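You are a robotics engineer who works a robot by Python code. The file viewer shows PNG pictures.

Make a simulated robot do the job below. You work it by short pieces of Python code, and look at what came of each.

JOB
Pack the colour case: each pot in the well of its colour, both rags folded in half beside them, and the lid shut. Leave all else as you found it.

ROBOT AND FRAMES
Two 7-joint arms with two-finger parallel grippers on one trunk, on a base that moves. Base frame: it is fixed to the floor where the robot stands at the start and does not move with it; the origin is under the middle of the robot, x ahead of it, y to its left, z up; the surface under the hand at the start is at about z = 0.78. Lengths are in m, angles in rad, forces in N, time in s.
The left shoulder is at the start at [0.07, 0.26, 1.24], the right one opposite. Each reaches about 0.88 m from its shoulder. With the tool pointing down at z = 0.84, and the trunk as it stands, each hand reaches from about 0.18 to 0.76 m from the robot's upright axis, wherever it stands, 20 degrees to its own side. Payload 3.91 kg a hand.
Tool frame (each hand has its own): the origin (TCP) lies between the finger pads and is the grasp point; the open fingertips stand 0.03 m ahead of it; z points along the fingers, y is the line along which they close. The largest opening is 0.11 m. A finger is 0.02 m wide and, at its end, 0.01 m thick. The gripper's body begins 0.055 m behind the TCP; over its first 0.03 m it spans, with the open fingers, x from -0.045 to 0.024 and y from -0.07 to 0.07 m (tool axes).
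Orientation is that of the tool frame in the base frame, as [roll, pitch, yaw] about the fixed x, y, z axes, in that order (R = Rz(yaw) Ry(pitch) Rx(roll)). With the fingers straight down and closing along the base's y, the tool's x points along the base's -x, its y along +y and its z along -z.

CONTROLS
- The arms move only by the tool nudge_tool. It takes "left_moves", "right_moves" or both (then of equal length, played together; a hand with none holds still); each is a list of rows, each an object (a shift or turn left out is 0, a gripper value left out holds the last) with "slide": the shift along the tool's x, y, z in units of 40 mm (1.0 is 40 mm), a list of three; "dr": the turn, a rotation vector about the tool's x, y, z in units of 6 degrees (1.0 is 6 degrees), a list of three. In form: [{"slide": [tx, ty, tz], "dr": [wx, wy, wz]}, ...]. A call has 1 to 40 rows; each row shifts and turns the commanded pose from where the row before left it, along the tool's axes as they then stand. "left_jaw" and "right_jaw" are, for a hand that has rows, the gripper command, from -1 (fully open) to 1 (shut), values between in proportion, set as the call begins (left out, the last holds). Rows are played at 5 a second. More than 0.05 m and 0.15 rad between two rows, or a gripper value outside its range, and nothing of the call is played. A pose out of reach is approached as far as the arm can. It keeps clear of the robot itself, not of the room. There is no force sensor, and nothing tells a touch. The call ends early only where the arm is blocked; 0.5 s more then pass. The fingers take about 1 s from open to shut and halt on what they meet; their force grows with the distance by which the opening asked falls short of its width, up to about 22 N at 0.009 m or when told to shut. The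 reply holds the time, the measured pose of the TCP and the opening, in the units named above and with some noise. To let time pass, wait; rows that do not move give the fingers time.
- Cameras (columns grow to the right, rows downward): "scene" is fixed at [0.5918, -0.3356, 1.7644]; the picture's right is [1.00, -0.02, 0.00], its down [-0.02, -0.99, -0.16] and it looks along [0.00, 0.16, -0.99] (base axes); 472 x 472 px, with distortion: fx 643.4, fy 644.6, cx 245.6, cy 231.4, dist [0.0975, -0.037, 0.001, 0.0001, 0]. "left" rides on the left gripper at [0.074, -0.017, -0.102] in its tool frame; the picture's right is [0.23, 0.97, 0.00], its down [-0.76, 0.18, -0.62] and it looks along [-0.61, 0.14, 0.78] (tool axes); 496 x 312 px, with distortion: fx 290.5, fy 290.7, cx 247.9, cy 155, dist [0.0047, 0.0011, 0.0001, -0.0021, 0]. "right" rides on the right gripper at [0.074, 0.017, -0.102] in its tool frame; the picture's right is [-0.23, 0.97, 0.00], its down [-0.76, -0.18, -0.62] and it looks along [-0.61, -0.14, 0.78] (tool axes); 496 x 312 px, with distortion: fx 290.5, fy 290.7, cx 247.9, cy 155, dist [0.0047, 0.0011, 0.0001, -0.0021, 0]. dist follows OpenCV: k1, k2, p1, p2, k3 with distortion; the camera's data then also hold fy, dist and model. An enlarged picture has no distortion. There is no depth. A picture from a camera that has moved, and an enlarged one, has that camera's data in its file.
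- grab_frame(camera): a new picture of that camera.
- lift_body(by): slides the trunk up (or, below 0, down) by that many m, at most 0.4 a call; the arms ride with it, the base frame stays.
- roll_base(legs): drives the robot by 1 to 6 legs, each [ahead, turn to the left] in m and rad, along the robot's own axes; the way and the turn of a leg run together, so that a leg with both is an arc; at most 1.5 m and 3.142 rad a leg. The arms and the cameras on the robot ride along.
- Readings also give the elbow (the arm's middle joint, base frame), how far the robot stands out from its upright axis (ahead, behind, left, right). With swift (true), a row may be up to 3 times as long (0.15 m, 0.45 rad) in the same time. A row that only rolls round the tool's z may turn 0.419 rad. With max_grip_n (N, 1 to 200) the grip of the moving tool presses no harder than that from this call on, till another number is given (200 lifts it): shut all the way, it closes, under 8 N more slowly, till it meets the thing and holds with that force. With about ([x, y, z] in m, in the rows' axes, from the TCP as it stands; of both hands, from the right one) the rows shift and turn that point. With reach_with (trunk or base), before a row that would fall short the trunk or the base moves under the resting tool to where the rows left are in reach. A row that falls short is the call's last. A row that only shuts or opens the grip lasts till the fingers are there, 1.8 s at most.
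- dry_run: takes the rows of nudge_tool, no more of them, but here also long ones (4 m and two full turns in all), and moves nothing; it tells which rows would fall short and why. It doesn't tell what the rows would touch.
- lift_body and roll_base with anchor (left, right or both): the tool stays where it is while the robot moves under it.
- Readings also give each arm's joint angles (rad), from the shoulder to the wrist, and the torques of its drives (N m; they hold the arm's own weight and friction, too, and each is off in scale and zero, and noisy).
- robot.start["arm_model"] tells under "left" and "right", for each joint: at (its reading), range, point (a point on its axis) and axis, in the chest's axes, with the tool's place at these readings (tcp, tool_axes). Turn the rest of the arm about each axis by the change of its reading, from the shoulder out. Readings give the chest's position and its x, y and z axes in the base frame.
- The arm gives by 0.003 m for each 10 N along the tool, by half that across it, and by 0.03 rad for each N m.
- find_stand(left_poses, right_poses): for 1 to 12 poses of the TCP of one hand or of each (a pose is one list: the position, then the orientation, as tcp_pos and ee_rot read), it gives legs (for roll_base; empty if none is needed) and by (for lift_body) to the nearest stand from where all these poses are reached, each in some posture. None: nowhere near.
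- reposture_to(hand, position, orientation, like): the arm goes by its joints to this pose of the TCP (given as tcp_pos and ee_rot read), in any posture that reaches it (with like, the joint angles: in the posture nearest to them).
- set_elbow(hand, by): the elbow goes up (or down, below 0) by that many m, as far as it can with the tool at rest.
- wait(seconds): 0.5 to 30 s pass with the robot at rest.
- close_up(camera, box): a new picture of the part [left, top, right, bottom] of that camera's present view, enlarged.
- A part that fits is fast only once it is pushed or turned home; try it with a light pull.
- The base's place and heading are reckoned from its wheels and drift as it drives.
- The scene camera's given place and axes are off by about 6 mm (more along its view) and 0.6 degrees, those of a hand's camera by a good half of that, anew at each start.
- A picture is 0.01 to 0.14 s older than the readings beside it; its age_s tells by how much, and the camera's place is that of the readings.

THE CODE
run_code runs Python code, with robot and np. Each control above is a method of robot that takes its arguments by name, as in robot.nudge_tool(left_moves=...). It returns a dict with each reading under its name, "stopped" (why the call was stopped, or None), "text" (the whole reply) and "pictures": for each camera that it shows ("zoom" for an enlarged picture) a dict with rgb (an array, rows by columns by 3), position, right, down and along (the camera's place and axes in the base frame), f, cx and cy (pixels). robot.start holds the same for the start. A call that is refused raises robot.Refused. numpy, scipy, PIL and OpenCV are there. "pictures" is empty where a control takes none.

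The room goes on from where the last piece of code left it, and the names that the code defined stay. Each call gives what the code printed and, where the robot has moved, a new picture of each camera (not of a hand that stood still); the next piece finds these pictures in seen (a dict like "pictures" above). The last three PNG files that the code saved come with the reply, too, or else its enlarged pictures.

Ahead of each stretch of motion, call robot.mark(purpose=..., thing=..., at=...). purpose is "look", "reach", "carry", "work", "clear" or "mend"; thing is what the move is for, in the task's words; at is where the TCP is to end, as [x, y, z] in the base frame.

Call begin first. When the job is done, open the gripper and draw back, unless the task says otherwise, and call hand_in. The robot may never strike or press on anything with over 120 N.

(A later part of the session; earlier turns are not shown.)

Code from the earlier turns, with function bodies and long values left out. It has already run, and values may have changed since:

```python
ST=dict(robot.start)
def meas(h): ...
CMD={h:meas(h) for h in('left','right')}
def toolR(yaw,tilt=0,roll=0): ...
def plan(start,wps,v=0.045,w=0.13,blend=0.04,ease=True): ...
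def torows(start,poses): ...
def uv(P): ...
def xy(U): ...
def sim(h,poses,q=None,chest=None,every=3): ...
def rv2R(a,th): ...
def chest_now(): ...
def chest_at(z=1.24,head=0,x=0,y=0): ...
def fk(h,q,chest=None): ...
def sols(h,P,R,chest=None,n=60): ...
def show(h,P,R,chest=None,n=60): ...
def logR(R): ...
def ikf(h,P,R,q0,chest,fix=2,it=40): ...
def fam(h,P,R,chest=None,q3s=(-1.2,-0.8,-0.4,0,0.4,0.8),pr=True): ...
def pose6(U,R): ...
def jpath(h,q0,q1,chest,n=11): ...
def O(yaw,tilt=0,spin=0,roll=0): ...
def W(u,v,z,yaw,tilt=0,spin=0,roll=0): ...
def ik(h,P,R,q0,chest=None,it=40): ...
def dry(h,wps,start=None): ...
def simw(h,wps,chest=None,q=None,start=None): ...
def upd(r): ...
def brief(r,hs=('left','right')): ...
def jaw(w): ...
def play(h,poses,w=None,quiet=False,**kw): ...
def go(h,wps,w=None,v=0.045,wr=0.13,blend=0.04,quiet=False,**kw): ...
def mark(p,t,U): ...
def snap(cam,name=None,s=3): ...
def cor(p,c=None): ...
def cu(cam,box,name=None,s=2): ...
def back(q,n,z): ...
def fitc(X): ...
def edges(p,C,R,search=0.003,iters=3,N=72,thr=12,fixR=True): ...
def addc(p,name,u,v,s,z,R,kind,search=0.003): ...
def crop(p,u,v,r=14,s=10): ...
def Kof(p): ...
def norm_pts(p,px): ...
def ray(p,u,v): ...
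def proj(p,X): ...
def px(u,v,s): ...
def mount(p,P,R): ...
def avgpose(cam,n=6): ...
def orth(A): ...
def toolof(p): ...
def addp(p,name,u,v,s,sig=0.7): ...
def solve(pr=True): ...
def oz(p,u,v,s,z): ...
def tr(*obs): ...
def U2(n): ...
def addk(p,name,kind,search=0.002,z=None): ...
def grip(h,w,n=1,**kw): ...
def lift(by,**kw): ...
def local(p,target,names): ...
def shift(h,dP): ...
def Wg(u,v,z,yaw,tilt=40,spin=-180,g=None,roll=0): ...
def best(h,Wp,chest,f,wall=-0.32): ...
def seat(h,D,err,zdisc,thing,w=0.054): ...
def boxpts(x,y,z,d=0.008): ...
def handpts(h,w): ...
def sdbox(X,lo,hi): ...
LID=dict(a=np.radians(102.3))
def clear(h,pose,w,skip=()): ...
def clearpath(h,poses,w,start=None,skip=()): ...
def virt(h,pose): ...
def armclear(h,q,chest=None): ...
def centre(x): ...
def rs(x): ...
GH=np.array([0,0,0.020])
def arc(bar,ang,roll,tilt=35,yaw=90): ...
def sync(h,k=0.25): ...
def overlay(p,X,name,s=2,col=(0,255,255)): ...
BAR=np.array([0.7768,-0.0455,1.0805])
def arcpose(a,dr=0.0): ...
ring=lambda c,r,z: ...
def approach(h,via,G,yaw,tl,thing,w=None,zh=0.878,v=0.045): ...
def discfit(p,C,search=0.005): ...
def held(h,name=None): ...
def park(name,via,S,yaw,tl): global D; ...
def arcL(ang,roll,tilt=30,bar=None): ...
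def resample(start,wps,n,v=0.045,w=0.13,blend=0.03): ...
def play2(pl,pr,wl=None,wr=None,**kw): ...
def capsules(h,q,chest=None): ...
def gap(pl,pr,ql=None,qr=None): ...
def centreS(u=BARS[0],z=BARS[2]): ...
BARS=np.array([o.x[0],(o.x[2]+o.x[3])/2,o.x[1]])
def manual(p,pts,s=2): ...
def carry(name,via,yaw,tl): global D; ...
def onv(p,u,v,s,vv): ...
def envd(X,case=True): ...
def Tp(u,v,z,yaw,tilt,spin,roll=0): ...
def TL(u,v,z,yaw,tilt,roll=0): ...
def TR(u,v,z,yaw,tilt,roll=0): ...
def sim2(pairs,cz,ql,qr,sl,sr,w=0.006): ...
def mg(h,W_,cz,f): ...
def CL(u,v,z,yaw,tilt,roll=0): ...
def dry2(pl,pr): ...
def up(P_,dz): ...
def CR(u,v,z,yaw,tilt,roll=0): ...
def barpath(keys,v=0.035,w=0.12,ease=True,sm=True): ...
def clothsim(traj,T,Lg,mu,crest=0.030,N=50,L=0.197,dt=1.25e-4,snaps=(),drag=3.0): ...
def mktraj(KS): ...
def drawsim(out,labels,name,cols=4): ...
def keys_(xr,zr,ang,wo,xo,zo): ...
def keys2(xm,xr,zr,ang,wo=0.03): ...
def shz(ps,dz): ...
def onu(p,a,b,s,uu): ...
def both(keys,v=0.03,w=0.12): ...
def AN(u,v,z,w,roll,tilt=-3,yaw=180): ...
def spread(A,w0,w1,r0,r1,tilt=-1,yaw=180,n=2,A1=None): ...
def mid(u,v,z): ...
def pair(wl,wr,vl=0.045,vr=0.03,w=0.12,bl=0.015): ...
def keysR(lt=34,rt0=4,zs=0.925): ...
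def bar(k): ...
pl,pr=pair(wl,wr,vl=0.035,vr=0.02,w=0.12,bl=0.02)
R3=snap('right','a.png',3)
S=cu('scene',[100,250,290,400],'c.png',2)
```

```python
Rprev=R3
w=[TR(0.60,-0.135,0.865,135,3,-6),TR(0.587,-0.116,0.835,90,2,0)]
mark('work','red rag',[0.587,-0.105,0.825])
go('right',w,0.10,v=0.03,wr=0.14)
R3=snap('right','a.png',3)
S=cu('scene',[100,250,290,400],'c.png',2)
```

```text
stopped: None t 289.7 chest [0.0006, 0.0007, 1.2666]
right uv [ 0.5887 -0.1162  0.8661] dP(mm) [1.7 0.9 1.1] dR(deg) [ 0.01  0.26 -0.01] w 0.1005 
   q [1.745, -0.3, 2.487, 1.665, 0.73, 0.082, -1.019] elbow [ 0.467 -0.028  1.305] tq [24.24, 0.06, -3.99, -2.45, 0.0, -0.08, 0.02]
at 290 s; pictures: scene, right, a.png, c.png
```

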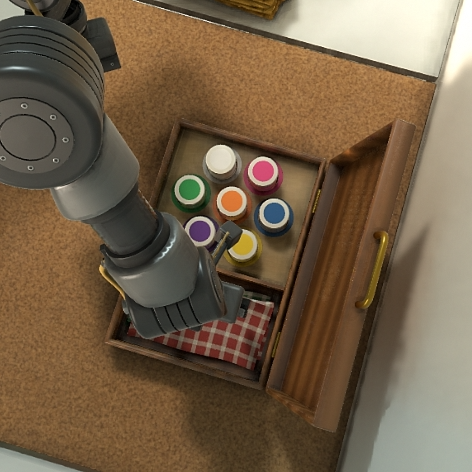

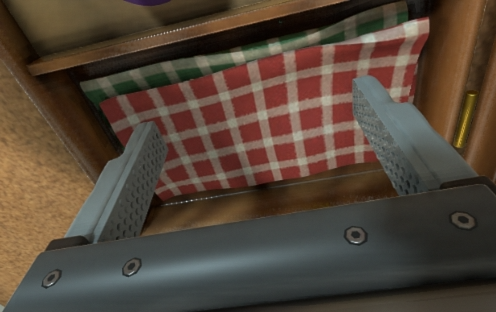

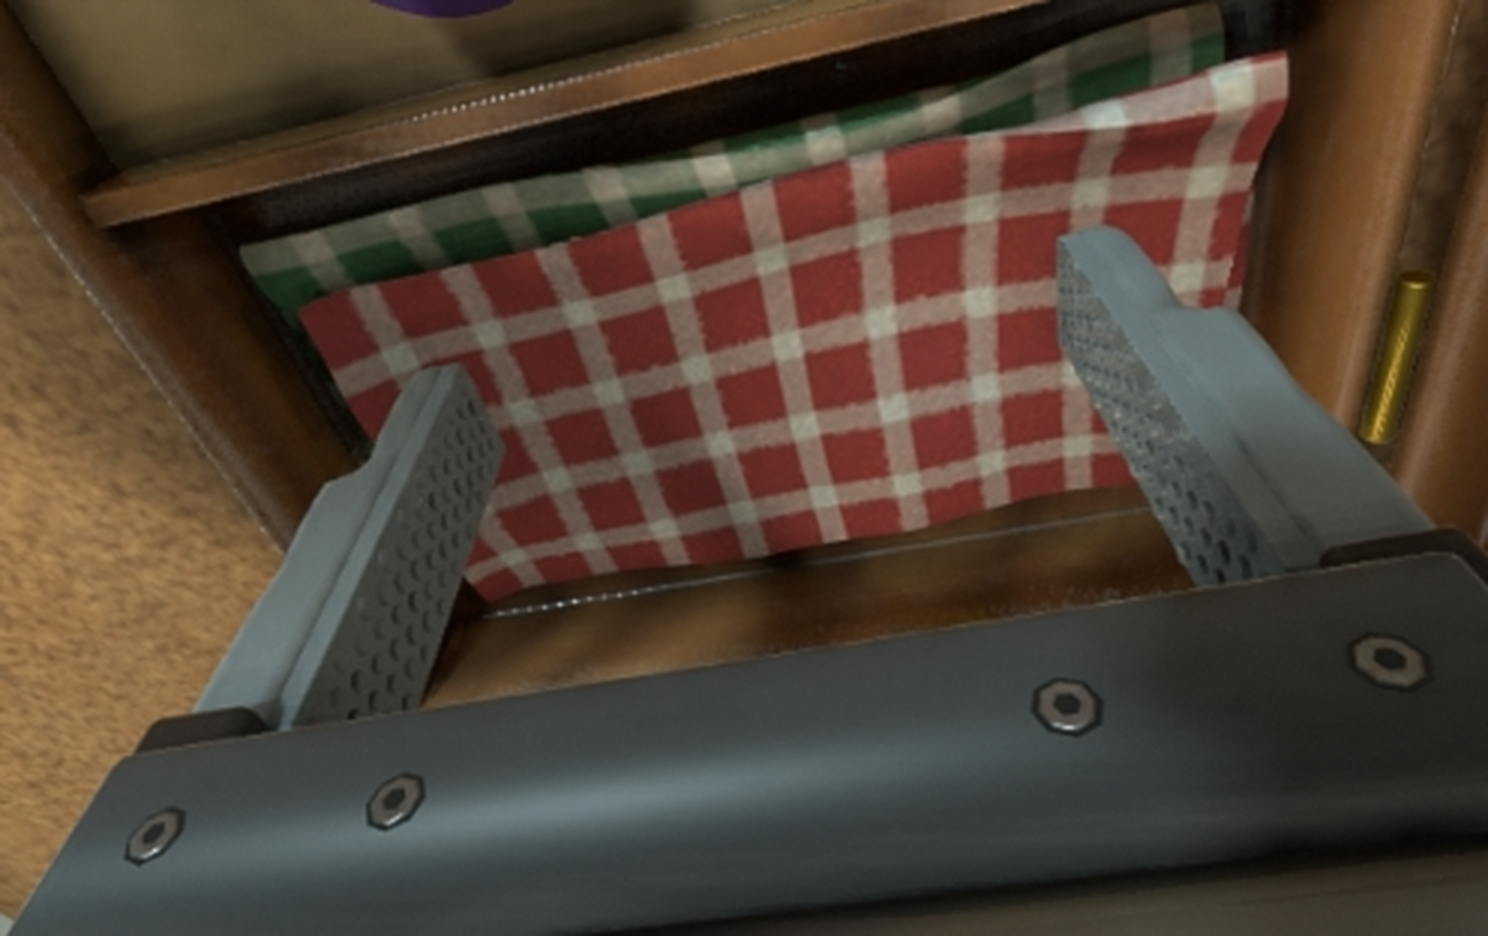

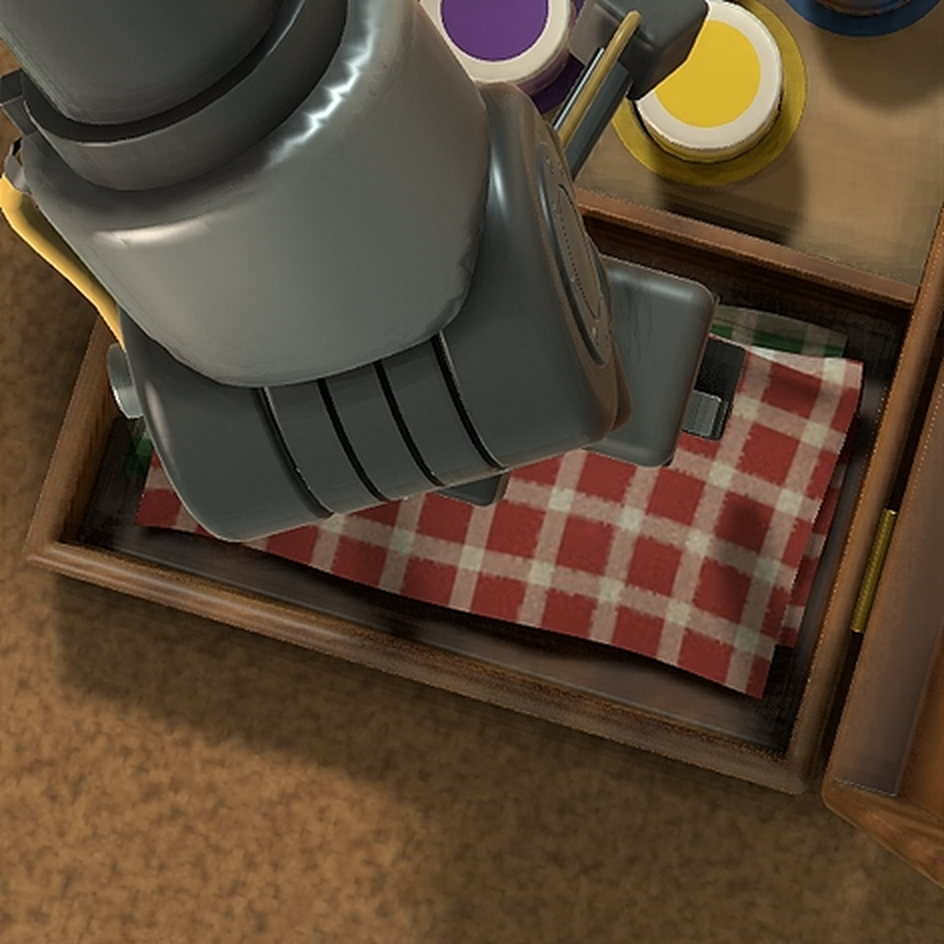

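```python
for a,b in [((483,335),(323,293)),((580,312),(395,312)),((677,288),(468,333)),((772,260),(540,347)),((1205,185),(812,432))]:
    print('s4',tr((R3,*a,3),(S,*b,2)))
print('s4 R-R',tr((R3,872,232,3),(Rprev,775,98,3)),tr((R3,983,210,3),(Rprev,790,195,3)))
print('s3',tr((R3,880,322,3),(Rprev,688,125,3)),'s2',tr((R3,893,408,3),(Rprev,600,157,3)),'s1',tr((R3,908,487,3),(Rprev,505,190,3)))
print('fold',tr((R3,1288,52,3),(S,861,362,2)),tr((R3,757,185,3),(S,553,290,2)),tr((R3,458,267,3),(S,337,238,2)))
print('top corners',tr((R3,487,601,3),(S,139,524,2)),oz(S,762,696,2,0.795),'bottom',oz(S,796,646,2,0.792))
print('green fold corners',oz(R3,241,247,3,0.791),oz(R3,1220,3,3,0.791),tr((R3,1220,5,3),(S,845,342,2)))
```

```text
s4 (array([ 0.5232, -0.1218,  0.793 ]), [0.0001, 0.0001])
s4 (array([ 0.5462, -0.1214,  0.7923]), [0.0003, 0.0003])
s4 (array([ 0.5691, -0.1213,  0.7912]), [0.0002, 0.0002])
s4 (array([ 0.5913, -0.1192,  0.792 ]), [0.0001, 0.0001])
s4 (array([ 0.6779, -0.1204,  0.7999]), [0.001, 0.001])
s4 R-R (array([ 0.613 , -0.1167,  0.7943]), [0.0005, 0.0005]) (array([ 0.6365, -0.1176,  0.7935]), [0.0003, 0.0003])
s3 (array([ 0.6123, -0.1383,  0.7942]), [0.0, 0.0]) s2 (array([ 0.6122, -0.1602,  0.7968]), [0.0002, 0.0002]) s1 (array([ 0.6125, -0.183 ,  0.7989]), [0.0001, 0.0001])
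fold (array([ 0.6863, -0.0963,  0.8082]), [0.0013, 0.0013]) (array([ 0.5912, -0.1017,  0.7943]), [0.0009, 0.0009]) (array([ 0.5229, -0.1052,  0.7911]), [0.0009, 0.0009])
top corners (array([ 0.4899, -0.2031,  0.7924]), [0.0006, 0.0006]) [ 0.6843 -0.1999  0.795 ] bottom [ 0.6901 -0.1832  0.792 ]
green fold corners [ 0.4797 -0.0909  0.791 ] [ 0.6825 -0.0892  0.791 ] (array([ 0.6807, -0.0907,  0.7926]), [0.0019, 0.0019])
at 290 s; pictures: none, as the robot has not moved
```

```python
w=[TR(0.617,-0.114,0.815,90,1,0),TR(0.617,-0.114,0.805,90,1,0),TR(0.617,-0.108,0.799,90,1,0),TR(0.617,-0.105,0.794,90,1,0),TR(0.617,-0.105,0.7905,90,1,0)]
ps=plan(CMD['right'],w[:2],v=0.02,blend=0.01)+w[2:]+[w[-1]]
print(len(ps),dry('right',ps),clearpath('right',ps,0.10))
mark('work','red rag',[0.617,-0.105,0.821])
play('right',ps)
R3=snap('right','a.png',2)
go('right',[TR(0.617,-0.106,0.81,90,1,0),TR(0.60,-0.112,0.86,90,4,0)],v=0.025,blend=0.01)
R3=snap('right','b.png',3)
S=cu('scene',[100,250,290,400],'c.png',2)
```

```text
8 every row is in reach {'lid': (22, 'finger', 4), 'back': (156, 'finger', 2), 'right': (212, 'wrist', 0), 'table': (7, 'tip', 6), 'case': (10, 'finger', 5), 'pots': (42, 'finger', 5), 'shelf': (223, 'body', 0)}
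stopped: None t 291.6 chest [0.0008, 0.0017, 1.2614]
right uv [ 0.6189 -0.1055  0.8209] dP(mm) [1.9 0.  0.4] dR(deg) [0.32 0.03 0.09] w 0.1005 
   q [1.613, -0.293, 2.423, 1.44, 0.754, 0.124, -0.881] elbow [ 0.467 -0.03   1.253] tq [25.16, -0.19, -3.91, -2.87, 0.06, -0.07, 0.01]
stopped: None t 292.7 chest [0.0007, 0.0014, 1.2615]
right uv [ 0.6006 -0.1135  0.8907] dP(mm) [0.6 0.6 0.8] dR(deg) [-0.1  -0.09  0.03] w 0.1005 
   q [1.765, -0.328, 2.377, 1.656, 0.876, 0.087, -0.988] elbow [ 0.457 -0.022  1.311] tq [24.82, -0.1, -4.67, -3.14, 0.23, -0.03, 0.02]
at 293 s; pictures: scene, right, a.png, b.png, c.png
```

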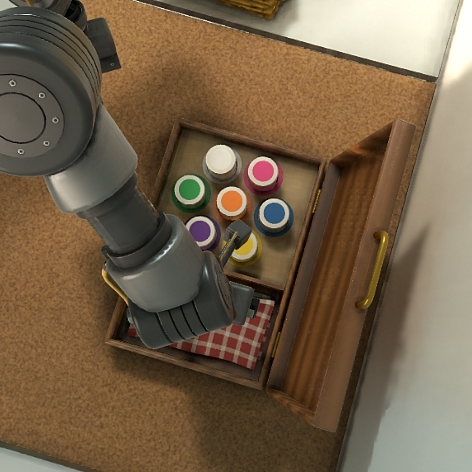

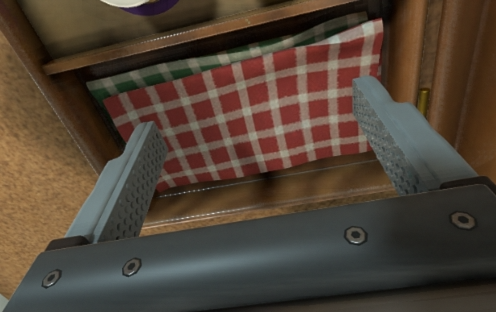

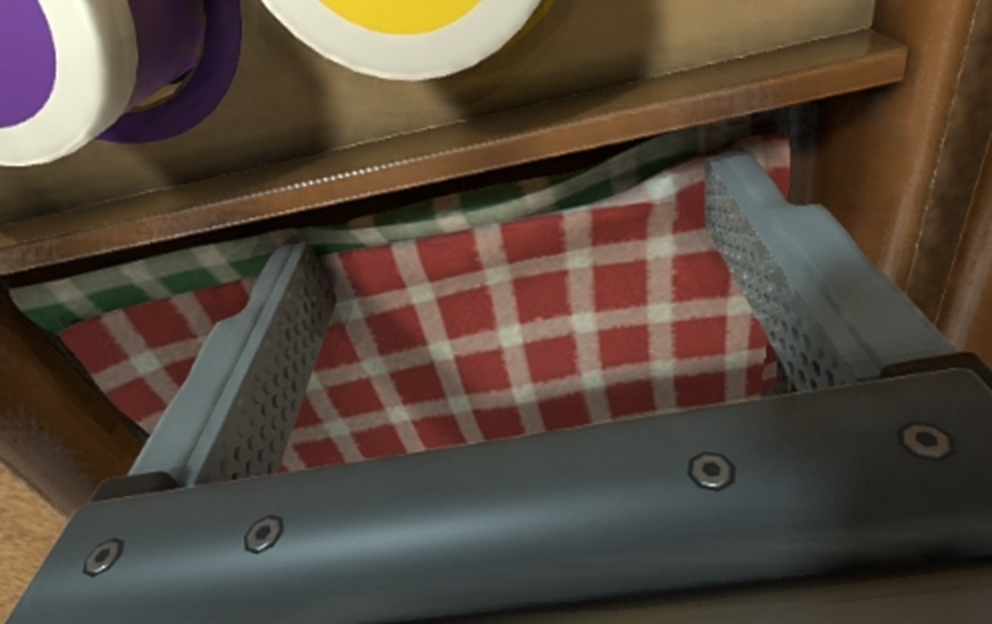

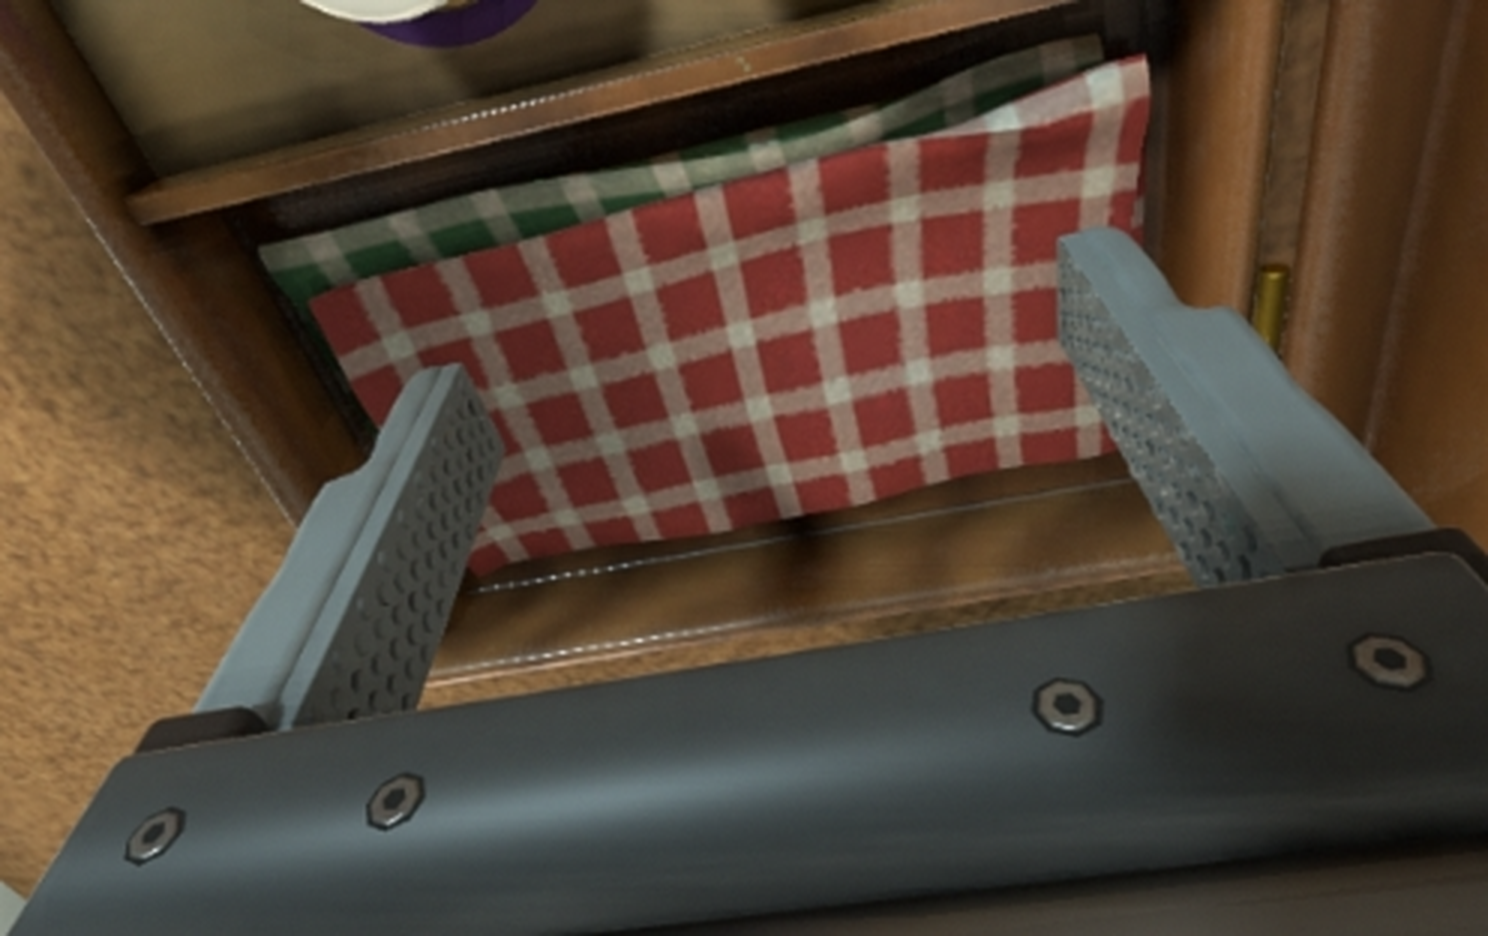

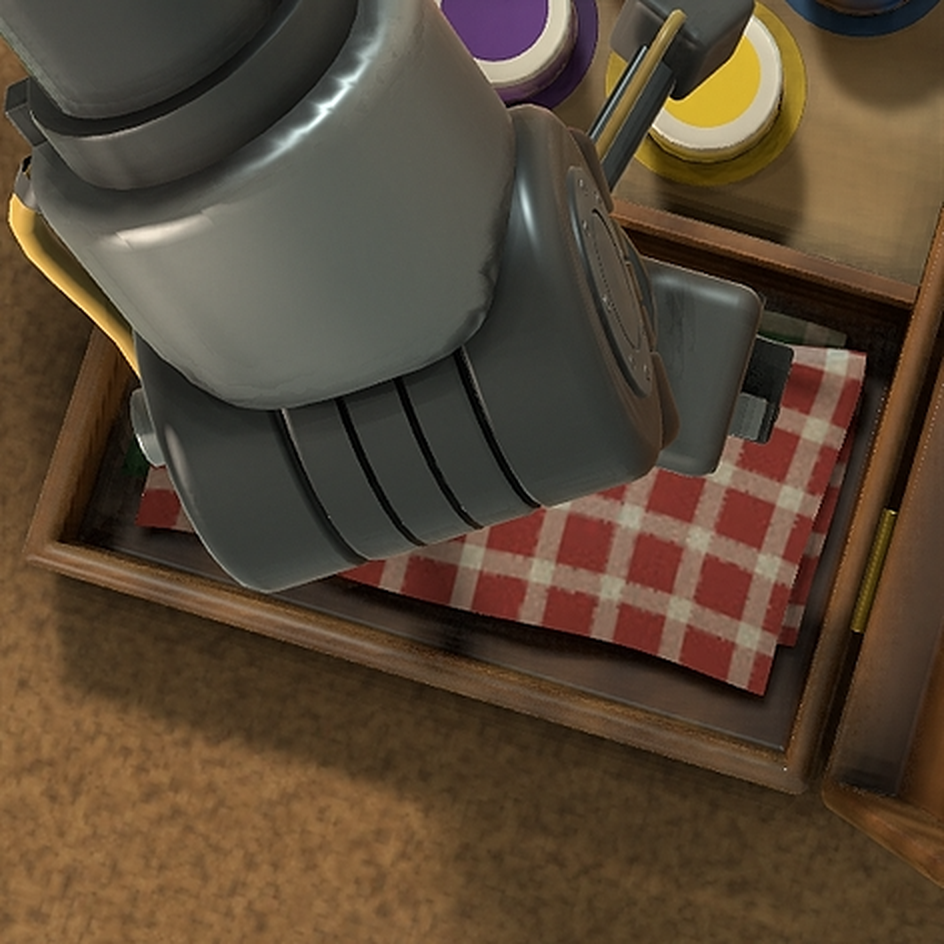

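```python
g0=arc(BAR,0,-20,30); pre=(g0[0]-0.028*g0[1][:,2],g0[1])
Aend=103
arcs=[arc(BAR,a,-20*(1-a/Aend),30) for a in np.linspace(0,Aend,8)]
way=[TR(0.62,-0.11,1.02,90,15,-8),(pre[0]+xy([-0.05,-0.01,0.02]),pre[1]),pre]
print(dry('right',way+arcs))
for cz in (1.2615,1.32,1.37):
    print('trunk',cz); dz=cz-ST['chest position'][2]
    simw('right',way+arcs,chest=chest_at(cz),start=up(CMD['right'],dz))
```

```text
every row is in reach
trunk 1.2615
[ 0.616 -0.118  1.049] q [ 2.1  -0.28  2.31  1.86  1.08  0.11 -1.18] err 0.000 elbow [ 0.44 -0.05  1.43] (vmin -0.05) wrist [ 0.59 -0.17  1.23]
[ 0.713 -0.08   1.14 ] q [ 2.18 -0.11  2.38  1.54  1.18  0.08 -1.08] err 0.000 elbow [ 0.45 -0.11  1.46] (vmin -0.11) wrist [ 0.66 -0.17  1.29]
[ 0.763 -0.07   1.12 ] q [ 2.07 -0.03  2.43  1.26  1.13  0.13 -0.95] err 0.000 elbow [ 0.48 -0.13  1.42] (vmin -0.13) wrist [ 0.71 -0.16  1.27]
[ 0.771 -0.056  1.097] q [ 2.02 -0.04  2.46  1.21  1.09  0.12 -0.92] err 0.000 elbow [ 0.48 -0.13  1.4 ] (vmin -0.13) wrist [ 0.71 -0.15  1.25]
[ 0.704 -0.055  1.107] q [ 2.12 -0.14  2.41  1.53  1.16  0.06 -1.04] err 0.000 elbow [ 0.45 -0.09  1.44] (vmin -0.11) wrist [ 0.66 -0.15  1.26]
[ 0.637 -0.055  1.099] q [ 2.18 -0.23  2.39  1.81  1.2   0.01 -1.17] err 0.000 elbow [ 0.43 -0.07  1.46] (vmin -0.08) wrist [ 0.6  -0.15  1.26]
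[ 0.574 -0.056  1.075] q [ 2.18 -0.28  2.4   2.04  1.22 -0.06 -1.32] err 0.000 elbow [ 0.42 -0.05  1.46] (vmin -0.06) wrist [ 0.54 -0.15  1.24]
[ 0.52  -0.056  1.035] q [ 2.12 -0.3   2.44  2.21  1.23 -0.15 -1.46] err 0.000 elbow [ 0.43 -0.04  1.43] (vmin -0.05) wrist [ 0.5  -0.15  1.2 ]
[ 0.478 -0.055  0.982] q [ 2.   -0.28  2.49  2.29  1.23 -0.27 -1.57] err 0.000 elbow [ 0.45 -0.04  1.39] (vmin -0.04) wrist [ 0.46 -0.15  1.15]
[ 0.45  -0.055  0.92 ] q [ 1.83 -0.26  2.55  2.25  1.22 -0.38 -1.62] err 0.000 elbow [ 0.47 -0.04  1.33] (vmin -0.04) wrist [ 0.44 -0.15  1.08]
[ 0.439 -0.056  0.853] q [ 1.64 -0.25  2.56  2.11  1.21 -0.44 -1.55] err 0.000 elbow [ 0.48 -0.04  1.26] (vmin -0.04) wrist [ 0.44 -0.15  1.02]
trunk 1.32
[ 0.616 -0.118  1.049] q [ 1.98 -0.26  2.34  1.83  1.04  0.   -1.19] err 0.000 elbow [ 0.46 -0.05  1.45] (vmin -0.05) wrist [ 0.59 -0.17  1.23]
[ 0.713 -0.08   1.14 ] q [ 2.07 -0.1   2.4   1.54  1.14 -0.02 -1.13] err 0.000 elbow [ 0.47 -0.11  1.48] (vmin -0.11) wrist [ 0.66 -0.17  1.29]
[ 0.763 -0.07   1.12 ] q [ 1.97 -0.03  2.44  1.26  1.09  0.05 -0.99] err 0.000 elbow [ 0.49 -0.13  1.44] (vmin -0.13) wrist [ 0.71 -0.16  1.27]
[ 0.771 -0.056  1.097] q [ 1.91 -0.03  2.47  1.19  1.05  0.04 -0.96] err 0.000 elbow [ 0.49 -0.12  1.42] (vmin -0.12) wrist [ 0.71 -0.15  1.25]
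[ 0.704 -0.055  1.107] q [ 2.01 -0.14  2.43  1.52  1.12 -0.04 -1.08] err 0.000 elbow [ 0.47 -0.09  1.46] (vmin -0.11) wrist [ 0.66 -0.15  1.26]
[ 0.637 -0.055  1.099] q [ 2.06 -0.21  2.42  1.8   1.17 -0.1  -1.22] err 0.000 elbow [ 0.45 -0.07  1.48] (vmin -0.08) wrist [ 0.6  -0.15  1.26]
[ 0.574 -0.056  1.075] q [ 2.05 -0.26  2.44  2.01  1.19 -0.17 -1.36] err 0.000 elbow [ 0.45 -0.05  1.47] (vmin -0.06) wrist [ 0.54 -0.15  1.24]
[ 0.52  -0.056  1.035] q [ 1.98 -0.27  2.48  2.15  1.21 -0.27 -1.49] err 0.000 elbow [ 0.45 -0.04  1.44] (vmin -0.05) wrist [ 0.5  -0.15  1.2 ]
[ 0.478 -0.055  0.982] q [ 1.84 -0.25  2.54  2.19  1.2  -0.38 -1.58] err 0.000 elbow [ 0.47 -0.04  1.4 ] (vmin -0.04) wrist [ 0.46 -0.15  1.15]
[ 0.45  -0.055  0.92 ] q [ 1.67 -0.25  2.57  2.12  1.21 -0.47 -1.58] err 0.000 elbow [ 0.48 -0.04  1.33] (vmin -0.04) wrist [ 0.44 -0.15  1.08]
[ 0.439 -0.056  0.853] q [ 1.5  -0.25  2.57  1.94  1.17 -0.5  -1.47] err 0.000 elbow [ 0.47 -0.04  1.27] (vmin -0.04) wrist [ 0.44 -0.15  1.02]
trunk 1.37
[ 0.616 -0.118  1.049] q [ 1.87 -0.24  2.37  1.78  1.   -0.08 -1.18] err 0.000 elbow [ 0.47 -0.05  1.46] (vmin -0.05) wrist [ 0.59 -0.17  1.23]
[ 0.713 -0.08   1.14 ] q [ 1.97 -0.09  2.42  1.52  1.11 -0.09 -1.16] err 0.000 elbow [ 0.48 -0.11  1.5 ] (vmin -0.11) wrist [ 0.66 -0.17  1.29]
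[ 0.763 -0.07   1.12 ] q [ 1.87 -0.02  2.46  1.23  1.05 -0.02 -1.01] err 0.000 elbow [ 0.5  -0.13  1.46] (vmin -0.13) wrist [ 0.71 -0.16  1.27]
[ 0.771 -0.056  1.097] q [ 1.82 -0.02  2.49  1.15  1.01 -0.02 -0.97] err 0.000 elbow [ 0.5  -0.12  1.44] (vmin -0.12) wrist [ 0.71 -0.15  1.25]
[ 0.704 -0.055  1.107] q [ 1.91 -0.13  2.45  1.49  1.08 -0.1  -1.1 ] err 0.000 elbow [ 0.48 -0.09  1.47] (vmin -0.11) wrist [ 0.66 -0.15  1.26]
[ 0.637 -0.055  1.099] q [ 1.95 -0.2   2.45  1.76  1.13 -0.18 -1.24] err 0.000 elbow [ 0.47 -0.07  1.49] (vmin -0.08) wrist [ 0.6  -0.15  1.26]
[ 0.574 -0.056  1.075] q [ 1.93 -0.24  2.47  1.96  1.17 -0.26 -1.38] err 0.000 elbow [ 0.46 -0.05  1.48] (vmin -0.06) wrist [ 0.54 -0.15  1.24]
[ 0.52  -0.056  1.035] q [ 1.85 -0.24  2.52  2.08  1.18 -0.36 -1.49] err 0.000 elbow [ 0.47 -0.05  1.45] (vmin -0.05) wrist [ 0.5  -0.15  1.2 ]
[ 0.478 -0.055  0.982] q [ 1.72 -0.24  2.57  2.09  1.17 -0.45 -1.55] err 0.000 elbow [ 0.48 -0.05  1.4 ] (vmin -0.05) wrist [ 0.46 -0.15  1.15]
[ 0.45  -0.055  0.92 ] q [ 1.54 -0.25  2.57  1.99  1.18 -0.53 -1.51] err 0.000 elbow [ 0.47 -0.04  1.33] (vmin -0.04) wrist [ 0.44 -0.15  1.08]
[ 0.439 -0.056  0.853] q [ 1.38 -0.24  2.57  1.79  1.12 -0.54 -1.38] err 0.000 elbow [ 0.46 -0.05  1.27] (vmin -0.05) wrist [ 0.44 -0.15  1.02]
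at 293 s; pictures: scene
```

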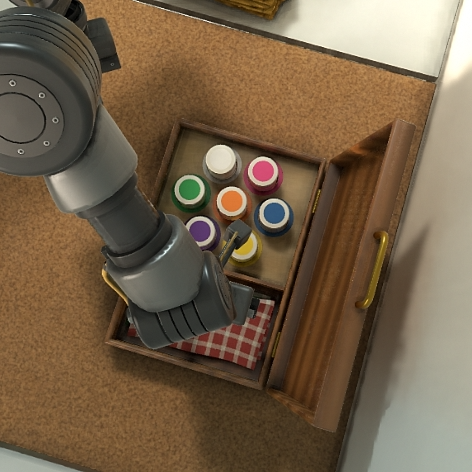

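```python
print(np.degrees(LID['a']))
Sf=snap('scene'); print(proj(cor(Sf),xy(np.array([BAR+[0,0.03,0],BAR,BAR-[0,0.03,0]]))))
way=[TR(0.615,-0.11,0.98,90,12,-5),TR(0.665,-0.085,1.10,90,26,-15),(pre[0]+xy([-0.035,-0.008,0.025]),pre[1]),pre]
wl=[CL(0.33,0.20,0.96,-55,28,0)]
pl,pr=pair(wl,way,vl=0.03,vr=0.035,w=0.12,bl=0.03)
print(len(pl),dry2(pl,pr),clearpath('right',pr[:6],0.10),clearpath('right',pr[5:],0.023))
g,ql,qr=gap(pl,pr); print(g)
n=22; ss=np.linspace(0,1,n+1)[1:]; ee=ss-np.sin(2*np.pi*ss)/(2*np.pi)*0.8
pa=[arc(BAR,a,-20*(1-a/Aend),30) for a in ee*Aend]
print(gap([pl[-1]]*n,pa,ql,qr)[0], max(np.linalg.norm(a[0]-b[0]) for a,b in zip(pa[:-1],pa[1:])))
```

```text
102.3
[[384.5983 242.0424]
 [377.6142 268.9577]
 [370.5894 296.2257]]
12 every row is in reach {'lid': (51, 'tip', 0), 'back': (138, 'finger', 5), 'right': (166, 'wrist', 5), 'table': (84, 'tip', 0), 'case': (55, 'tip', 0), 'pots': (57, 'tip', 0), 'shelf': (222, 'body', 2)} {'lid': (28, 'tip', 6), 'back': (29, 'body', 6), 'right': (155, 'wrist', 2), 'table': (162, 'tip', 0), 'case': (131, 'tip', 0), 'pots': (118, 'tip', 0), 'shelf': (228, 'body', 0)}
[0.18 0.2  0.22 0.25 0.27 0.29 0.32 0.34 0.35 0.36 0.37 0.37]
[0.36 0.36 0.36 0.36 0.36 0.36 0.35 0.34 0.32 0.29 0.26 0.24 0.22 0.21
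 0.21 0.21 0.2  0.2  0.2  0.2  0.2  0.2 ] 0.038494551904067593
at 293 s; pictures: scene
```

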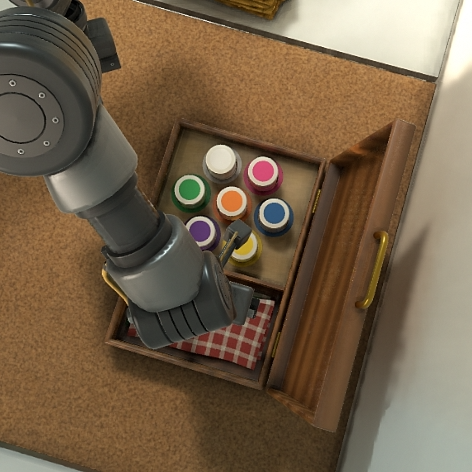

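```python
mark('reach','lid',uv(g0[0]))
play2(pl,pr,0.08,0.023)
R3=snap('right'); overlay(R3,xy(np.array([BAR+[0,s,0] for s in np.linspace(-0.035,0.035,15)])),'a.png',2)
S=cu('scene',[100,110,340,400],'c.png',2)
```

```text
stopped: None t 295.6 chest [0.0009, -0.0, 1.2657]
left uv [0.3271 0.2066 0.9923] dP(mm) [0.3 2.  1.3] dR(deg) [-0.19  0.15 -0.08] w 0.0798 
   q [1.45, 0.586, -1.564, 2.449, -1.178, -0.368, 2.066] elbow [0.25  0.544 1.225] tq [16.94, 0.54, 6.92, 0.62, 0.87, 0.05, 0.18]
right uv [ 0.7636 -0.0695  1.1204] dP(mm) [1.1 0.  0.8] dR(deg) [0.03 0.43 0.03] w 0.0232 
   q [2.026, -0.059, 2.334, 1.225, 1.211, 0.073, -0.89] elbow [ 0.481 -0.121  1.409] tq [27.87, -2.02, -3.04, -5.32, 0.27, -0.72, 0.02]
at 296 s; pictures: scene, right, left, a.png, c.png
```

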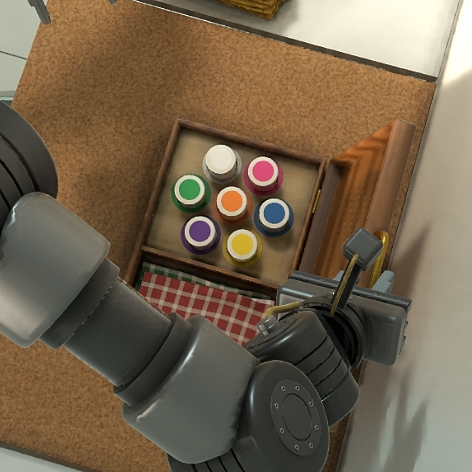

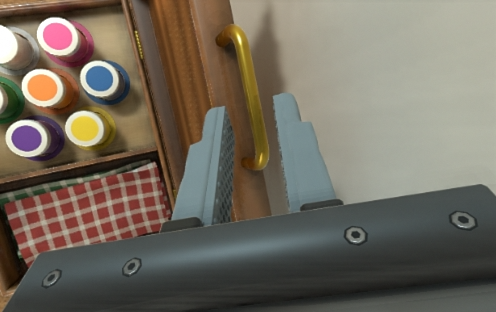

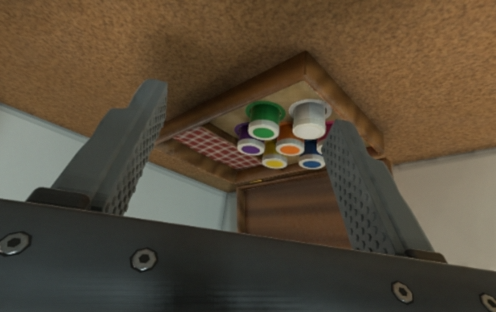

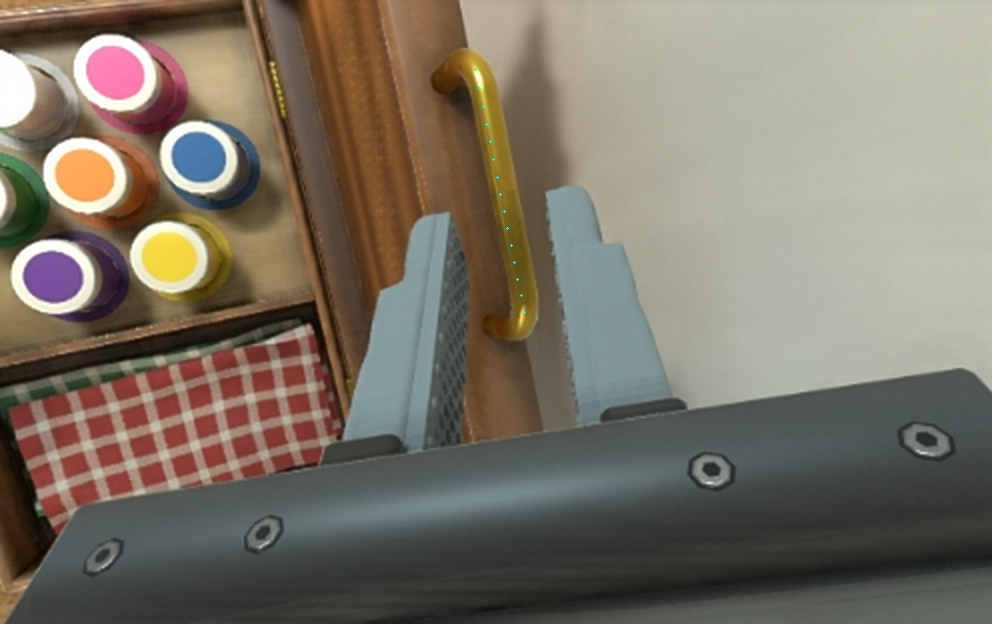

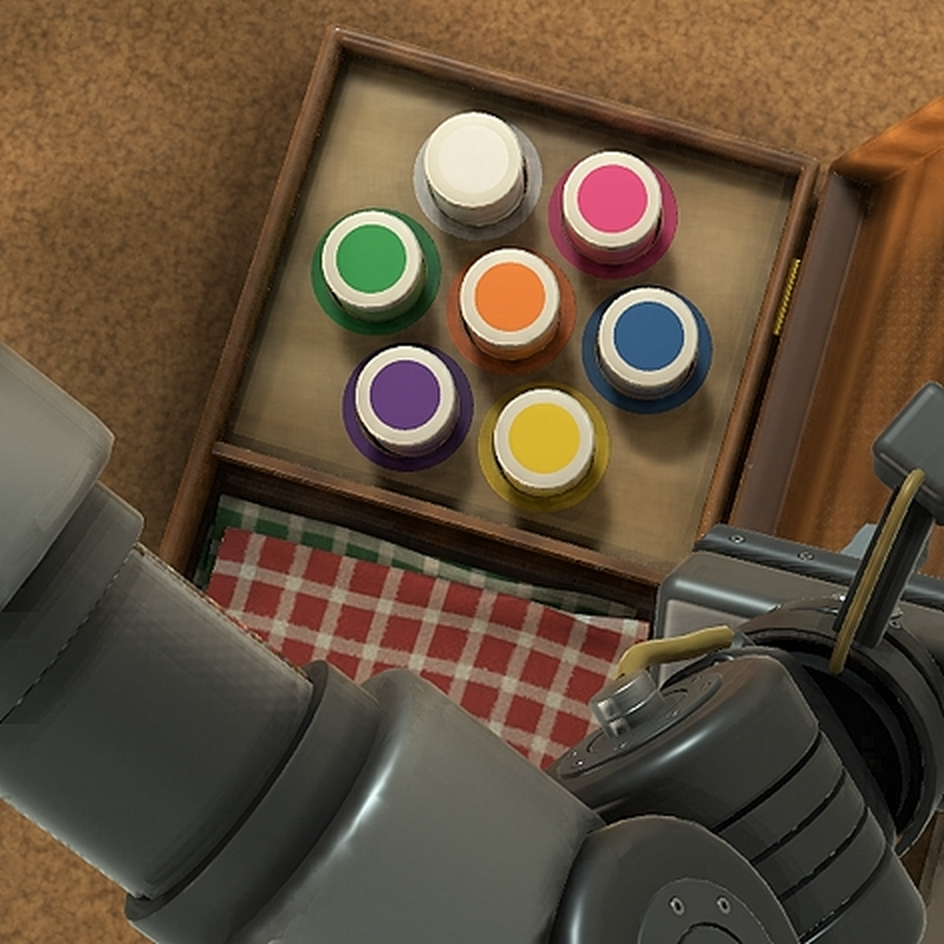

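```python
go('right',[g0],v=0.015)
r=grip('right',0,max_grip_n=10)
assert 0.003<ST['right_grip_width']<0.014, ST['right_grip_width']
print(dry('right',pa))
mark('work','lid',uv(pa[-1][0]))
play('right',pa)
R3=snap('right','a.png',2)
```

```text
stopped: None t 296.7 chest [0.0007, -0.0002, 1.2659]
right uv [ 0.7723 -0.0557  1.0968] dP(mm) [ 1.4 -0.2  0. ] dR(deg) [ 0.12  0.24 -0.08] w 0.0232 
   q [1.963, -0.075, 2.327, 1.162, 1.194, 0.033, -0.841] elbow [ 0.485 -0.115  1.392] tq [27.75, -1.63, -3.59, -5.46, 0.28, -0.7, 0.05]
stopped: None t 298.2 chest [0.0008, -0.0004, 1.2659]
right uv [ 0.7718 -0.0564  1.0958] dP(mm) [ 0.9 -0.9 -1. ] dR(deg) [ 0.03  0.43 -0.43] w 0.0077 
   q [1.963, -0.077, 2.327, 1.166, 1.192, 0.033, -0.836] elbow [ 0.482 -0.113  1.389] tq [30.12, -2.08, -3.75, -6.28, 0.02, -1.11, -0.07]
every row is in reach
stopped: None t 302.8 chest [0.0006, 0.0012, 1.2617]
right uv [ 0.4395 -0.0548  0.853 ] dP(mm) [0.2 0.7 0.2] dR(deg) [-0.21 -0.13  0.42] w 0.0077 
   q [1.651, -0.251, 2.574, 2.108, 1.192, -0.436, -1.553] elbow [ 0.475 -0.04   1.268] tq [23.2, 0.32, -3.08, -0.91, 1.26, -1.11, 0.23]
at 303 s; pictures: scene, right, a.png
```

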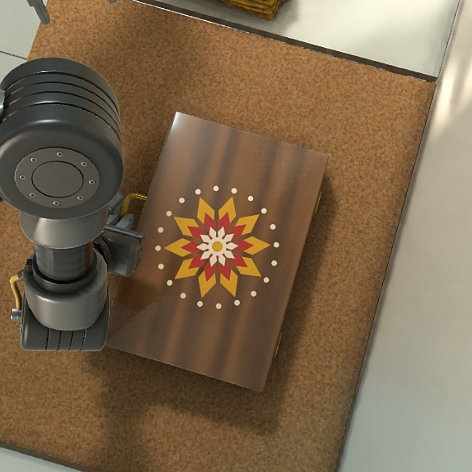

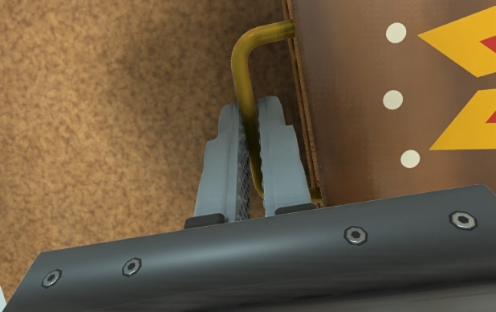

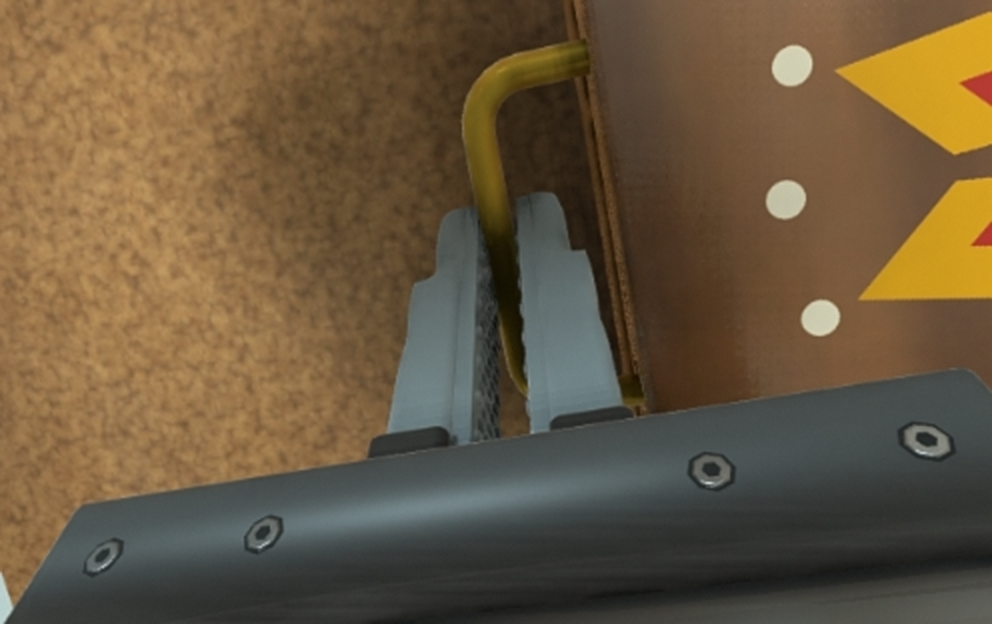

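```python
mark('clear','lid',[0.40,-0.15,0.98])
grip('right',0.021,max_grip_n=200)
P0=CMD['right']
go('right',[(P0[0]+xy([0,-0.012,0.055]),P0[1])],v=0.025)
end=TR(0.45,-0.20,0.97,95,20,0)
ps=plan(CMD['right'],[end],v=0.04)
print(dry('right',ps),clearpath('right',ps,0.08,skip=('lid',)))
R3=snap('right','a.png',2)
```

```text
stopped: None t 303.6 chest [0.0007, 0.0014, 1.2617]
right uv [ 0.4411 -0.0554  0.8526] dP(mm) [ 1.7  0.1 -0.2] dR(deg) [ 0.25 -0.08 -0.07] w 0.021 
   q [1.649, -0.244, 2.576, 2.101, 1.199, -0.436, -1.552] elbow [ 0.476 -0.046  1.264] tq [21.65, 0.32, -2.06, 0.4, 1.14, -0.1, -0.01]
stopped: None t 304.8 chest [0.0007, 0.0012, 1.2617]
right uv [ 0.4404 -0.0695  0.9086] dP(mm) [ 1.  -2.   0.8] dR(deg) [ 0.25 -0.08 -0.12] w 0.021 
   q [1.777, -0.23, 2.524, 2.244, 1.253, -0.344, -1.639] elbow [ 0.476 -0.051  1.315] tq [21.04, -0.74, -2.32, -0.14, 1.05, 0.09, 0.1]
every row is in reach {'back': (318, 'wrist', 5), 'right': (60, 'wrist', 5), 'table': (98, 'tip', 0), 'case': (58, 'tip', 0), 'pots': (64, 'tip', 0), 'shelf': (59, 'body', 5)}
at 305 s; pictures: scene, right, a.png
```

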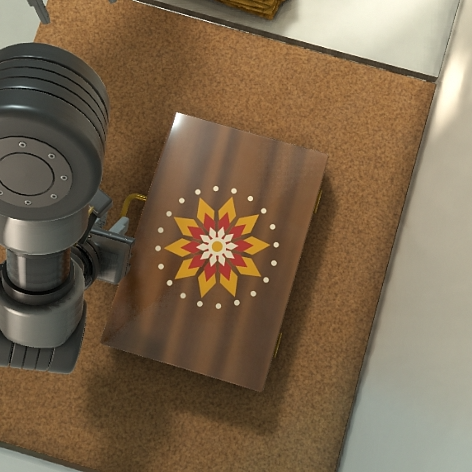

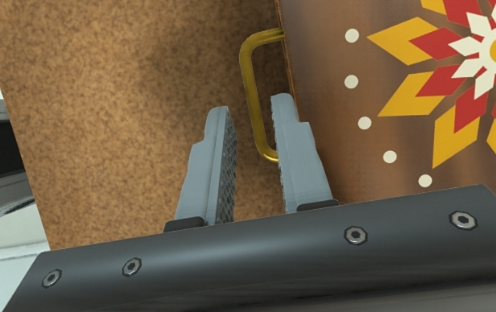

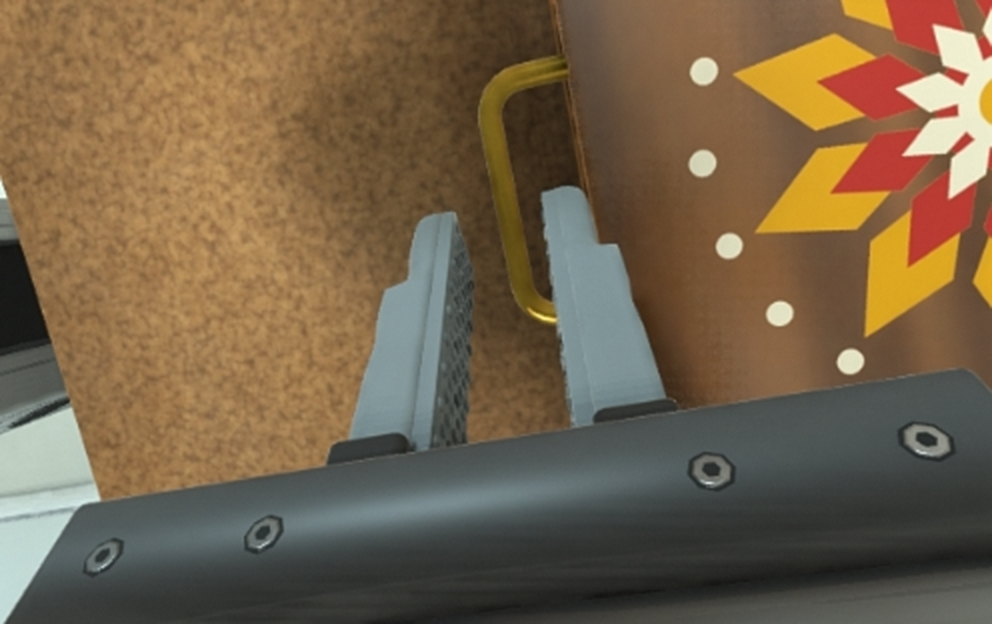

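```python
end=TR(0.44,-0.13,0.99,90,26,0)
ps=plan(CMD['right'],[end],v=0.035)
t=dry('right',ps); print(t,clearpath('right',ps,0.08,skip=('lid',))); assert t.startswith('every')
mark('clear','lid',uv(end[0]))
play('right',ps,0.08)
Lz=cu('left',[140,30,400,200],'a.png',2)
S=cu('scene',[60,80,380,420],'c.png',2)
R3=snap('right'); overlay(R3,xy(np.array([BARS+[0,s,0] for s in np.linspace(-0.035,0.035,15)])),'b.png',2)
```

```text
every row is in reach {'back': (335, 'wrist', 1), 'right': (109, 'wrist', 4), 'table': (101, 'tip', 0), 'case': (61, 'tip', 0), 'pots': (65, 'tip', 0), 'shelf': (113, 'wrist', 1)}
stopped: None t 306.3 chest [0.001, 0.0012, 1.2617]
right uv [ 0.4424 -0.1431  1.0165] dP(mm) [ 2.4  0.1 -0.5] dR(deg) [0.41 0.24 0.27] w 0.0801 
   q [2.059, -0.136, 2.279, 2.445, 1.244, 0.0, -1.808] elbow [ 0.464 -0.099  1.42 ] tq [18.93, -0.88, -3.04, -0.73, 0.82, 0.16, -0.03]
at 306 s; pictures: scene, right, a.png, c.png, b.png
```

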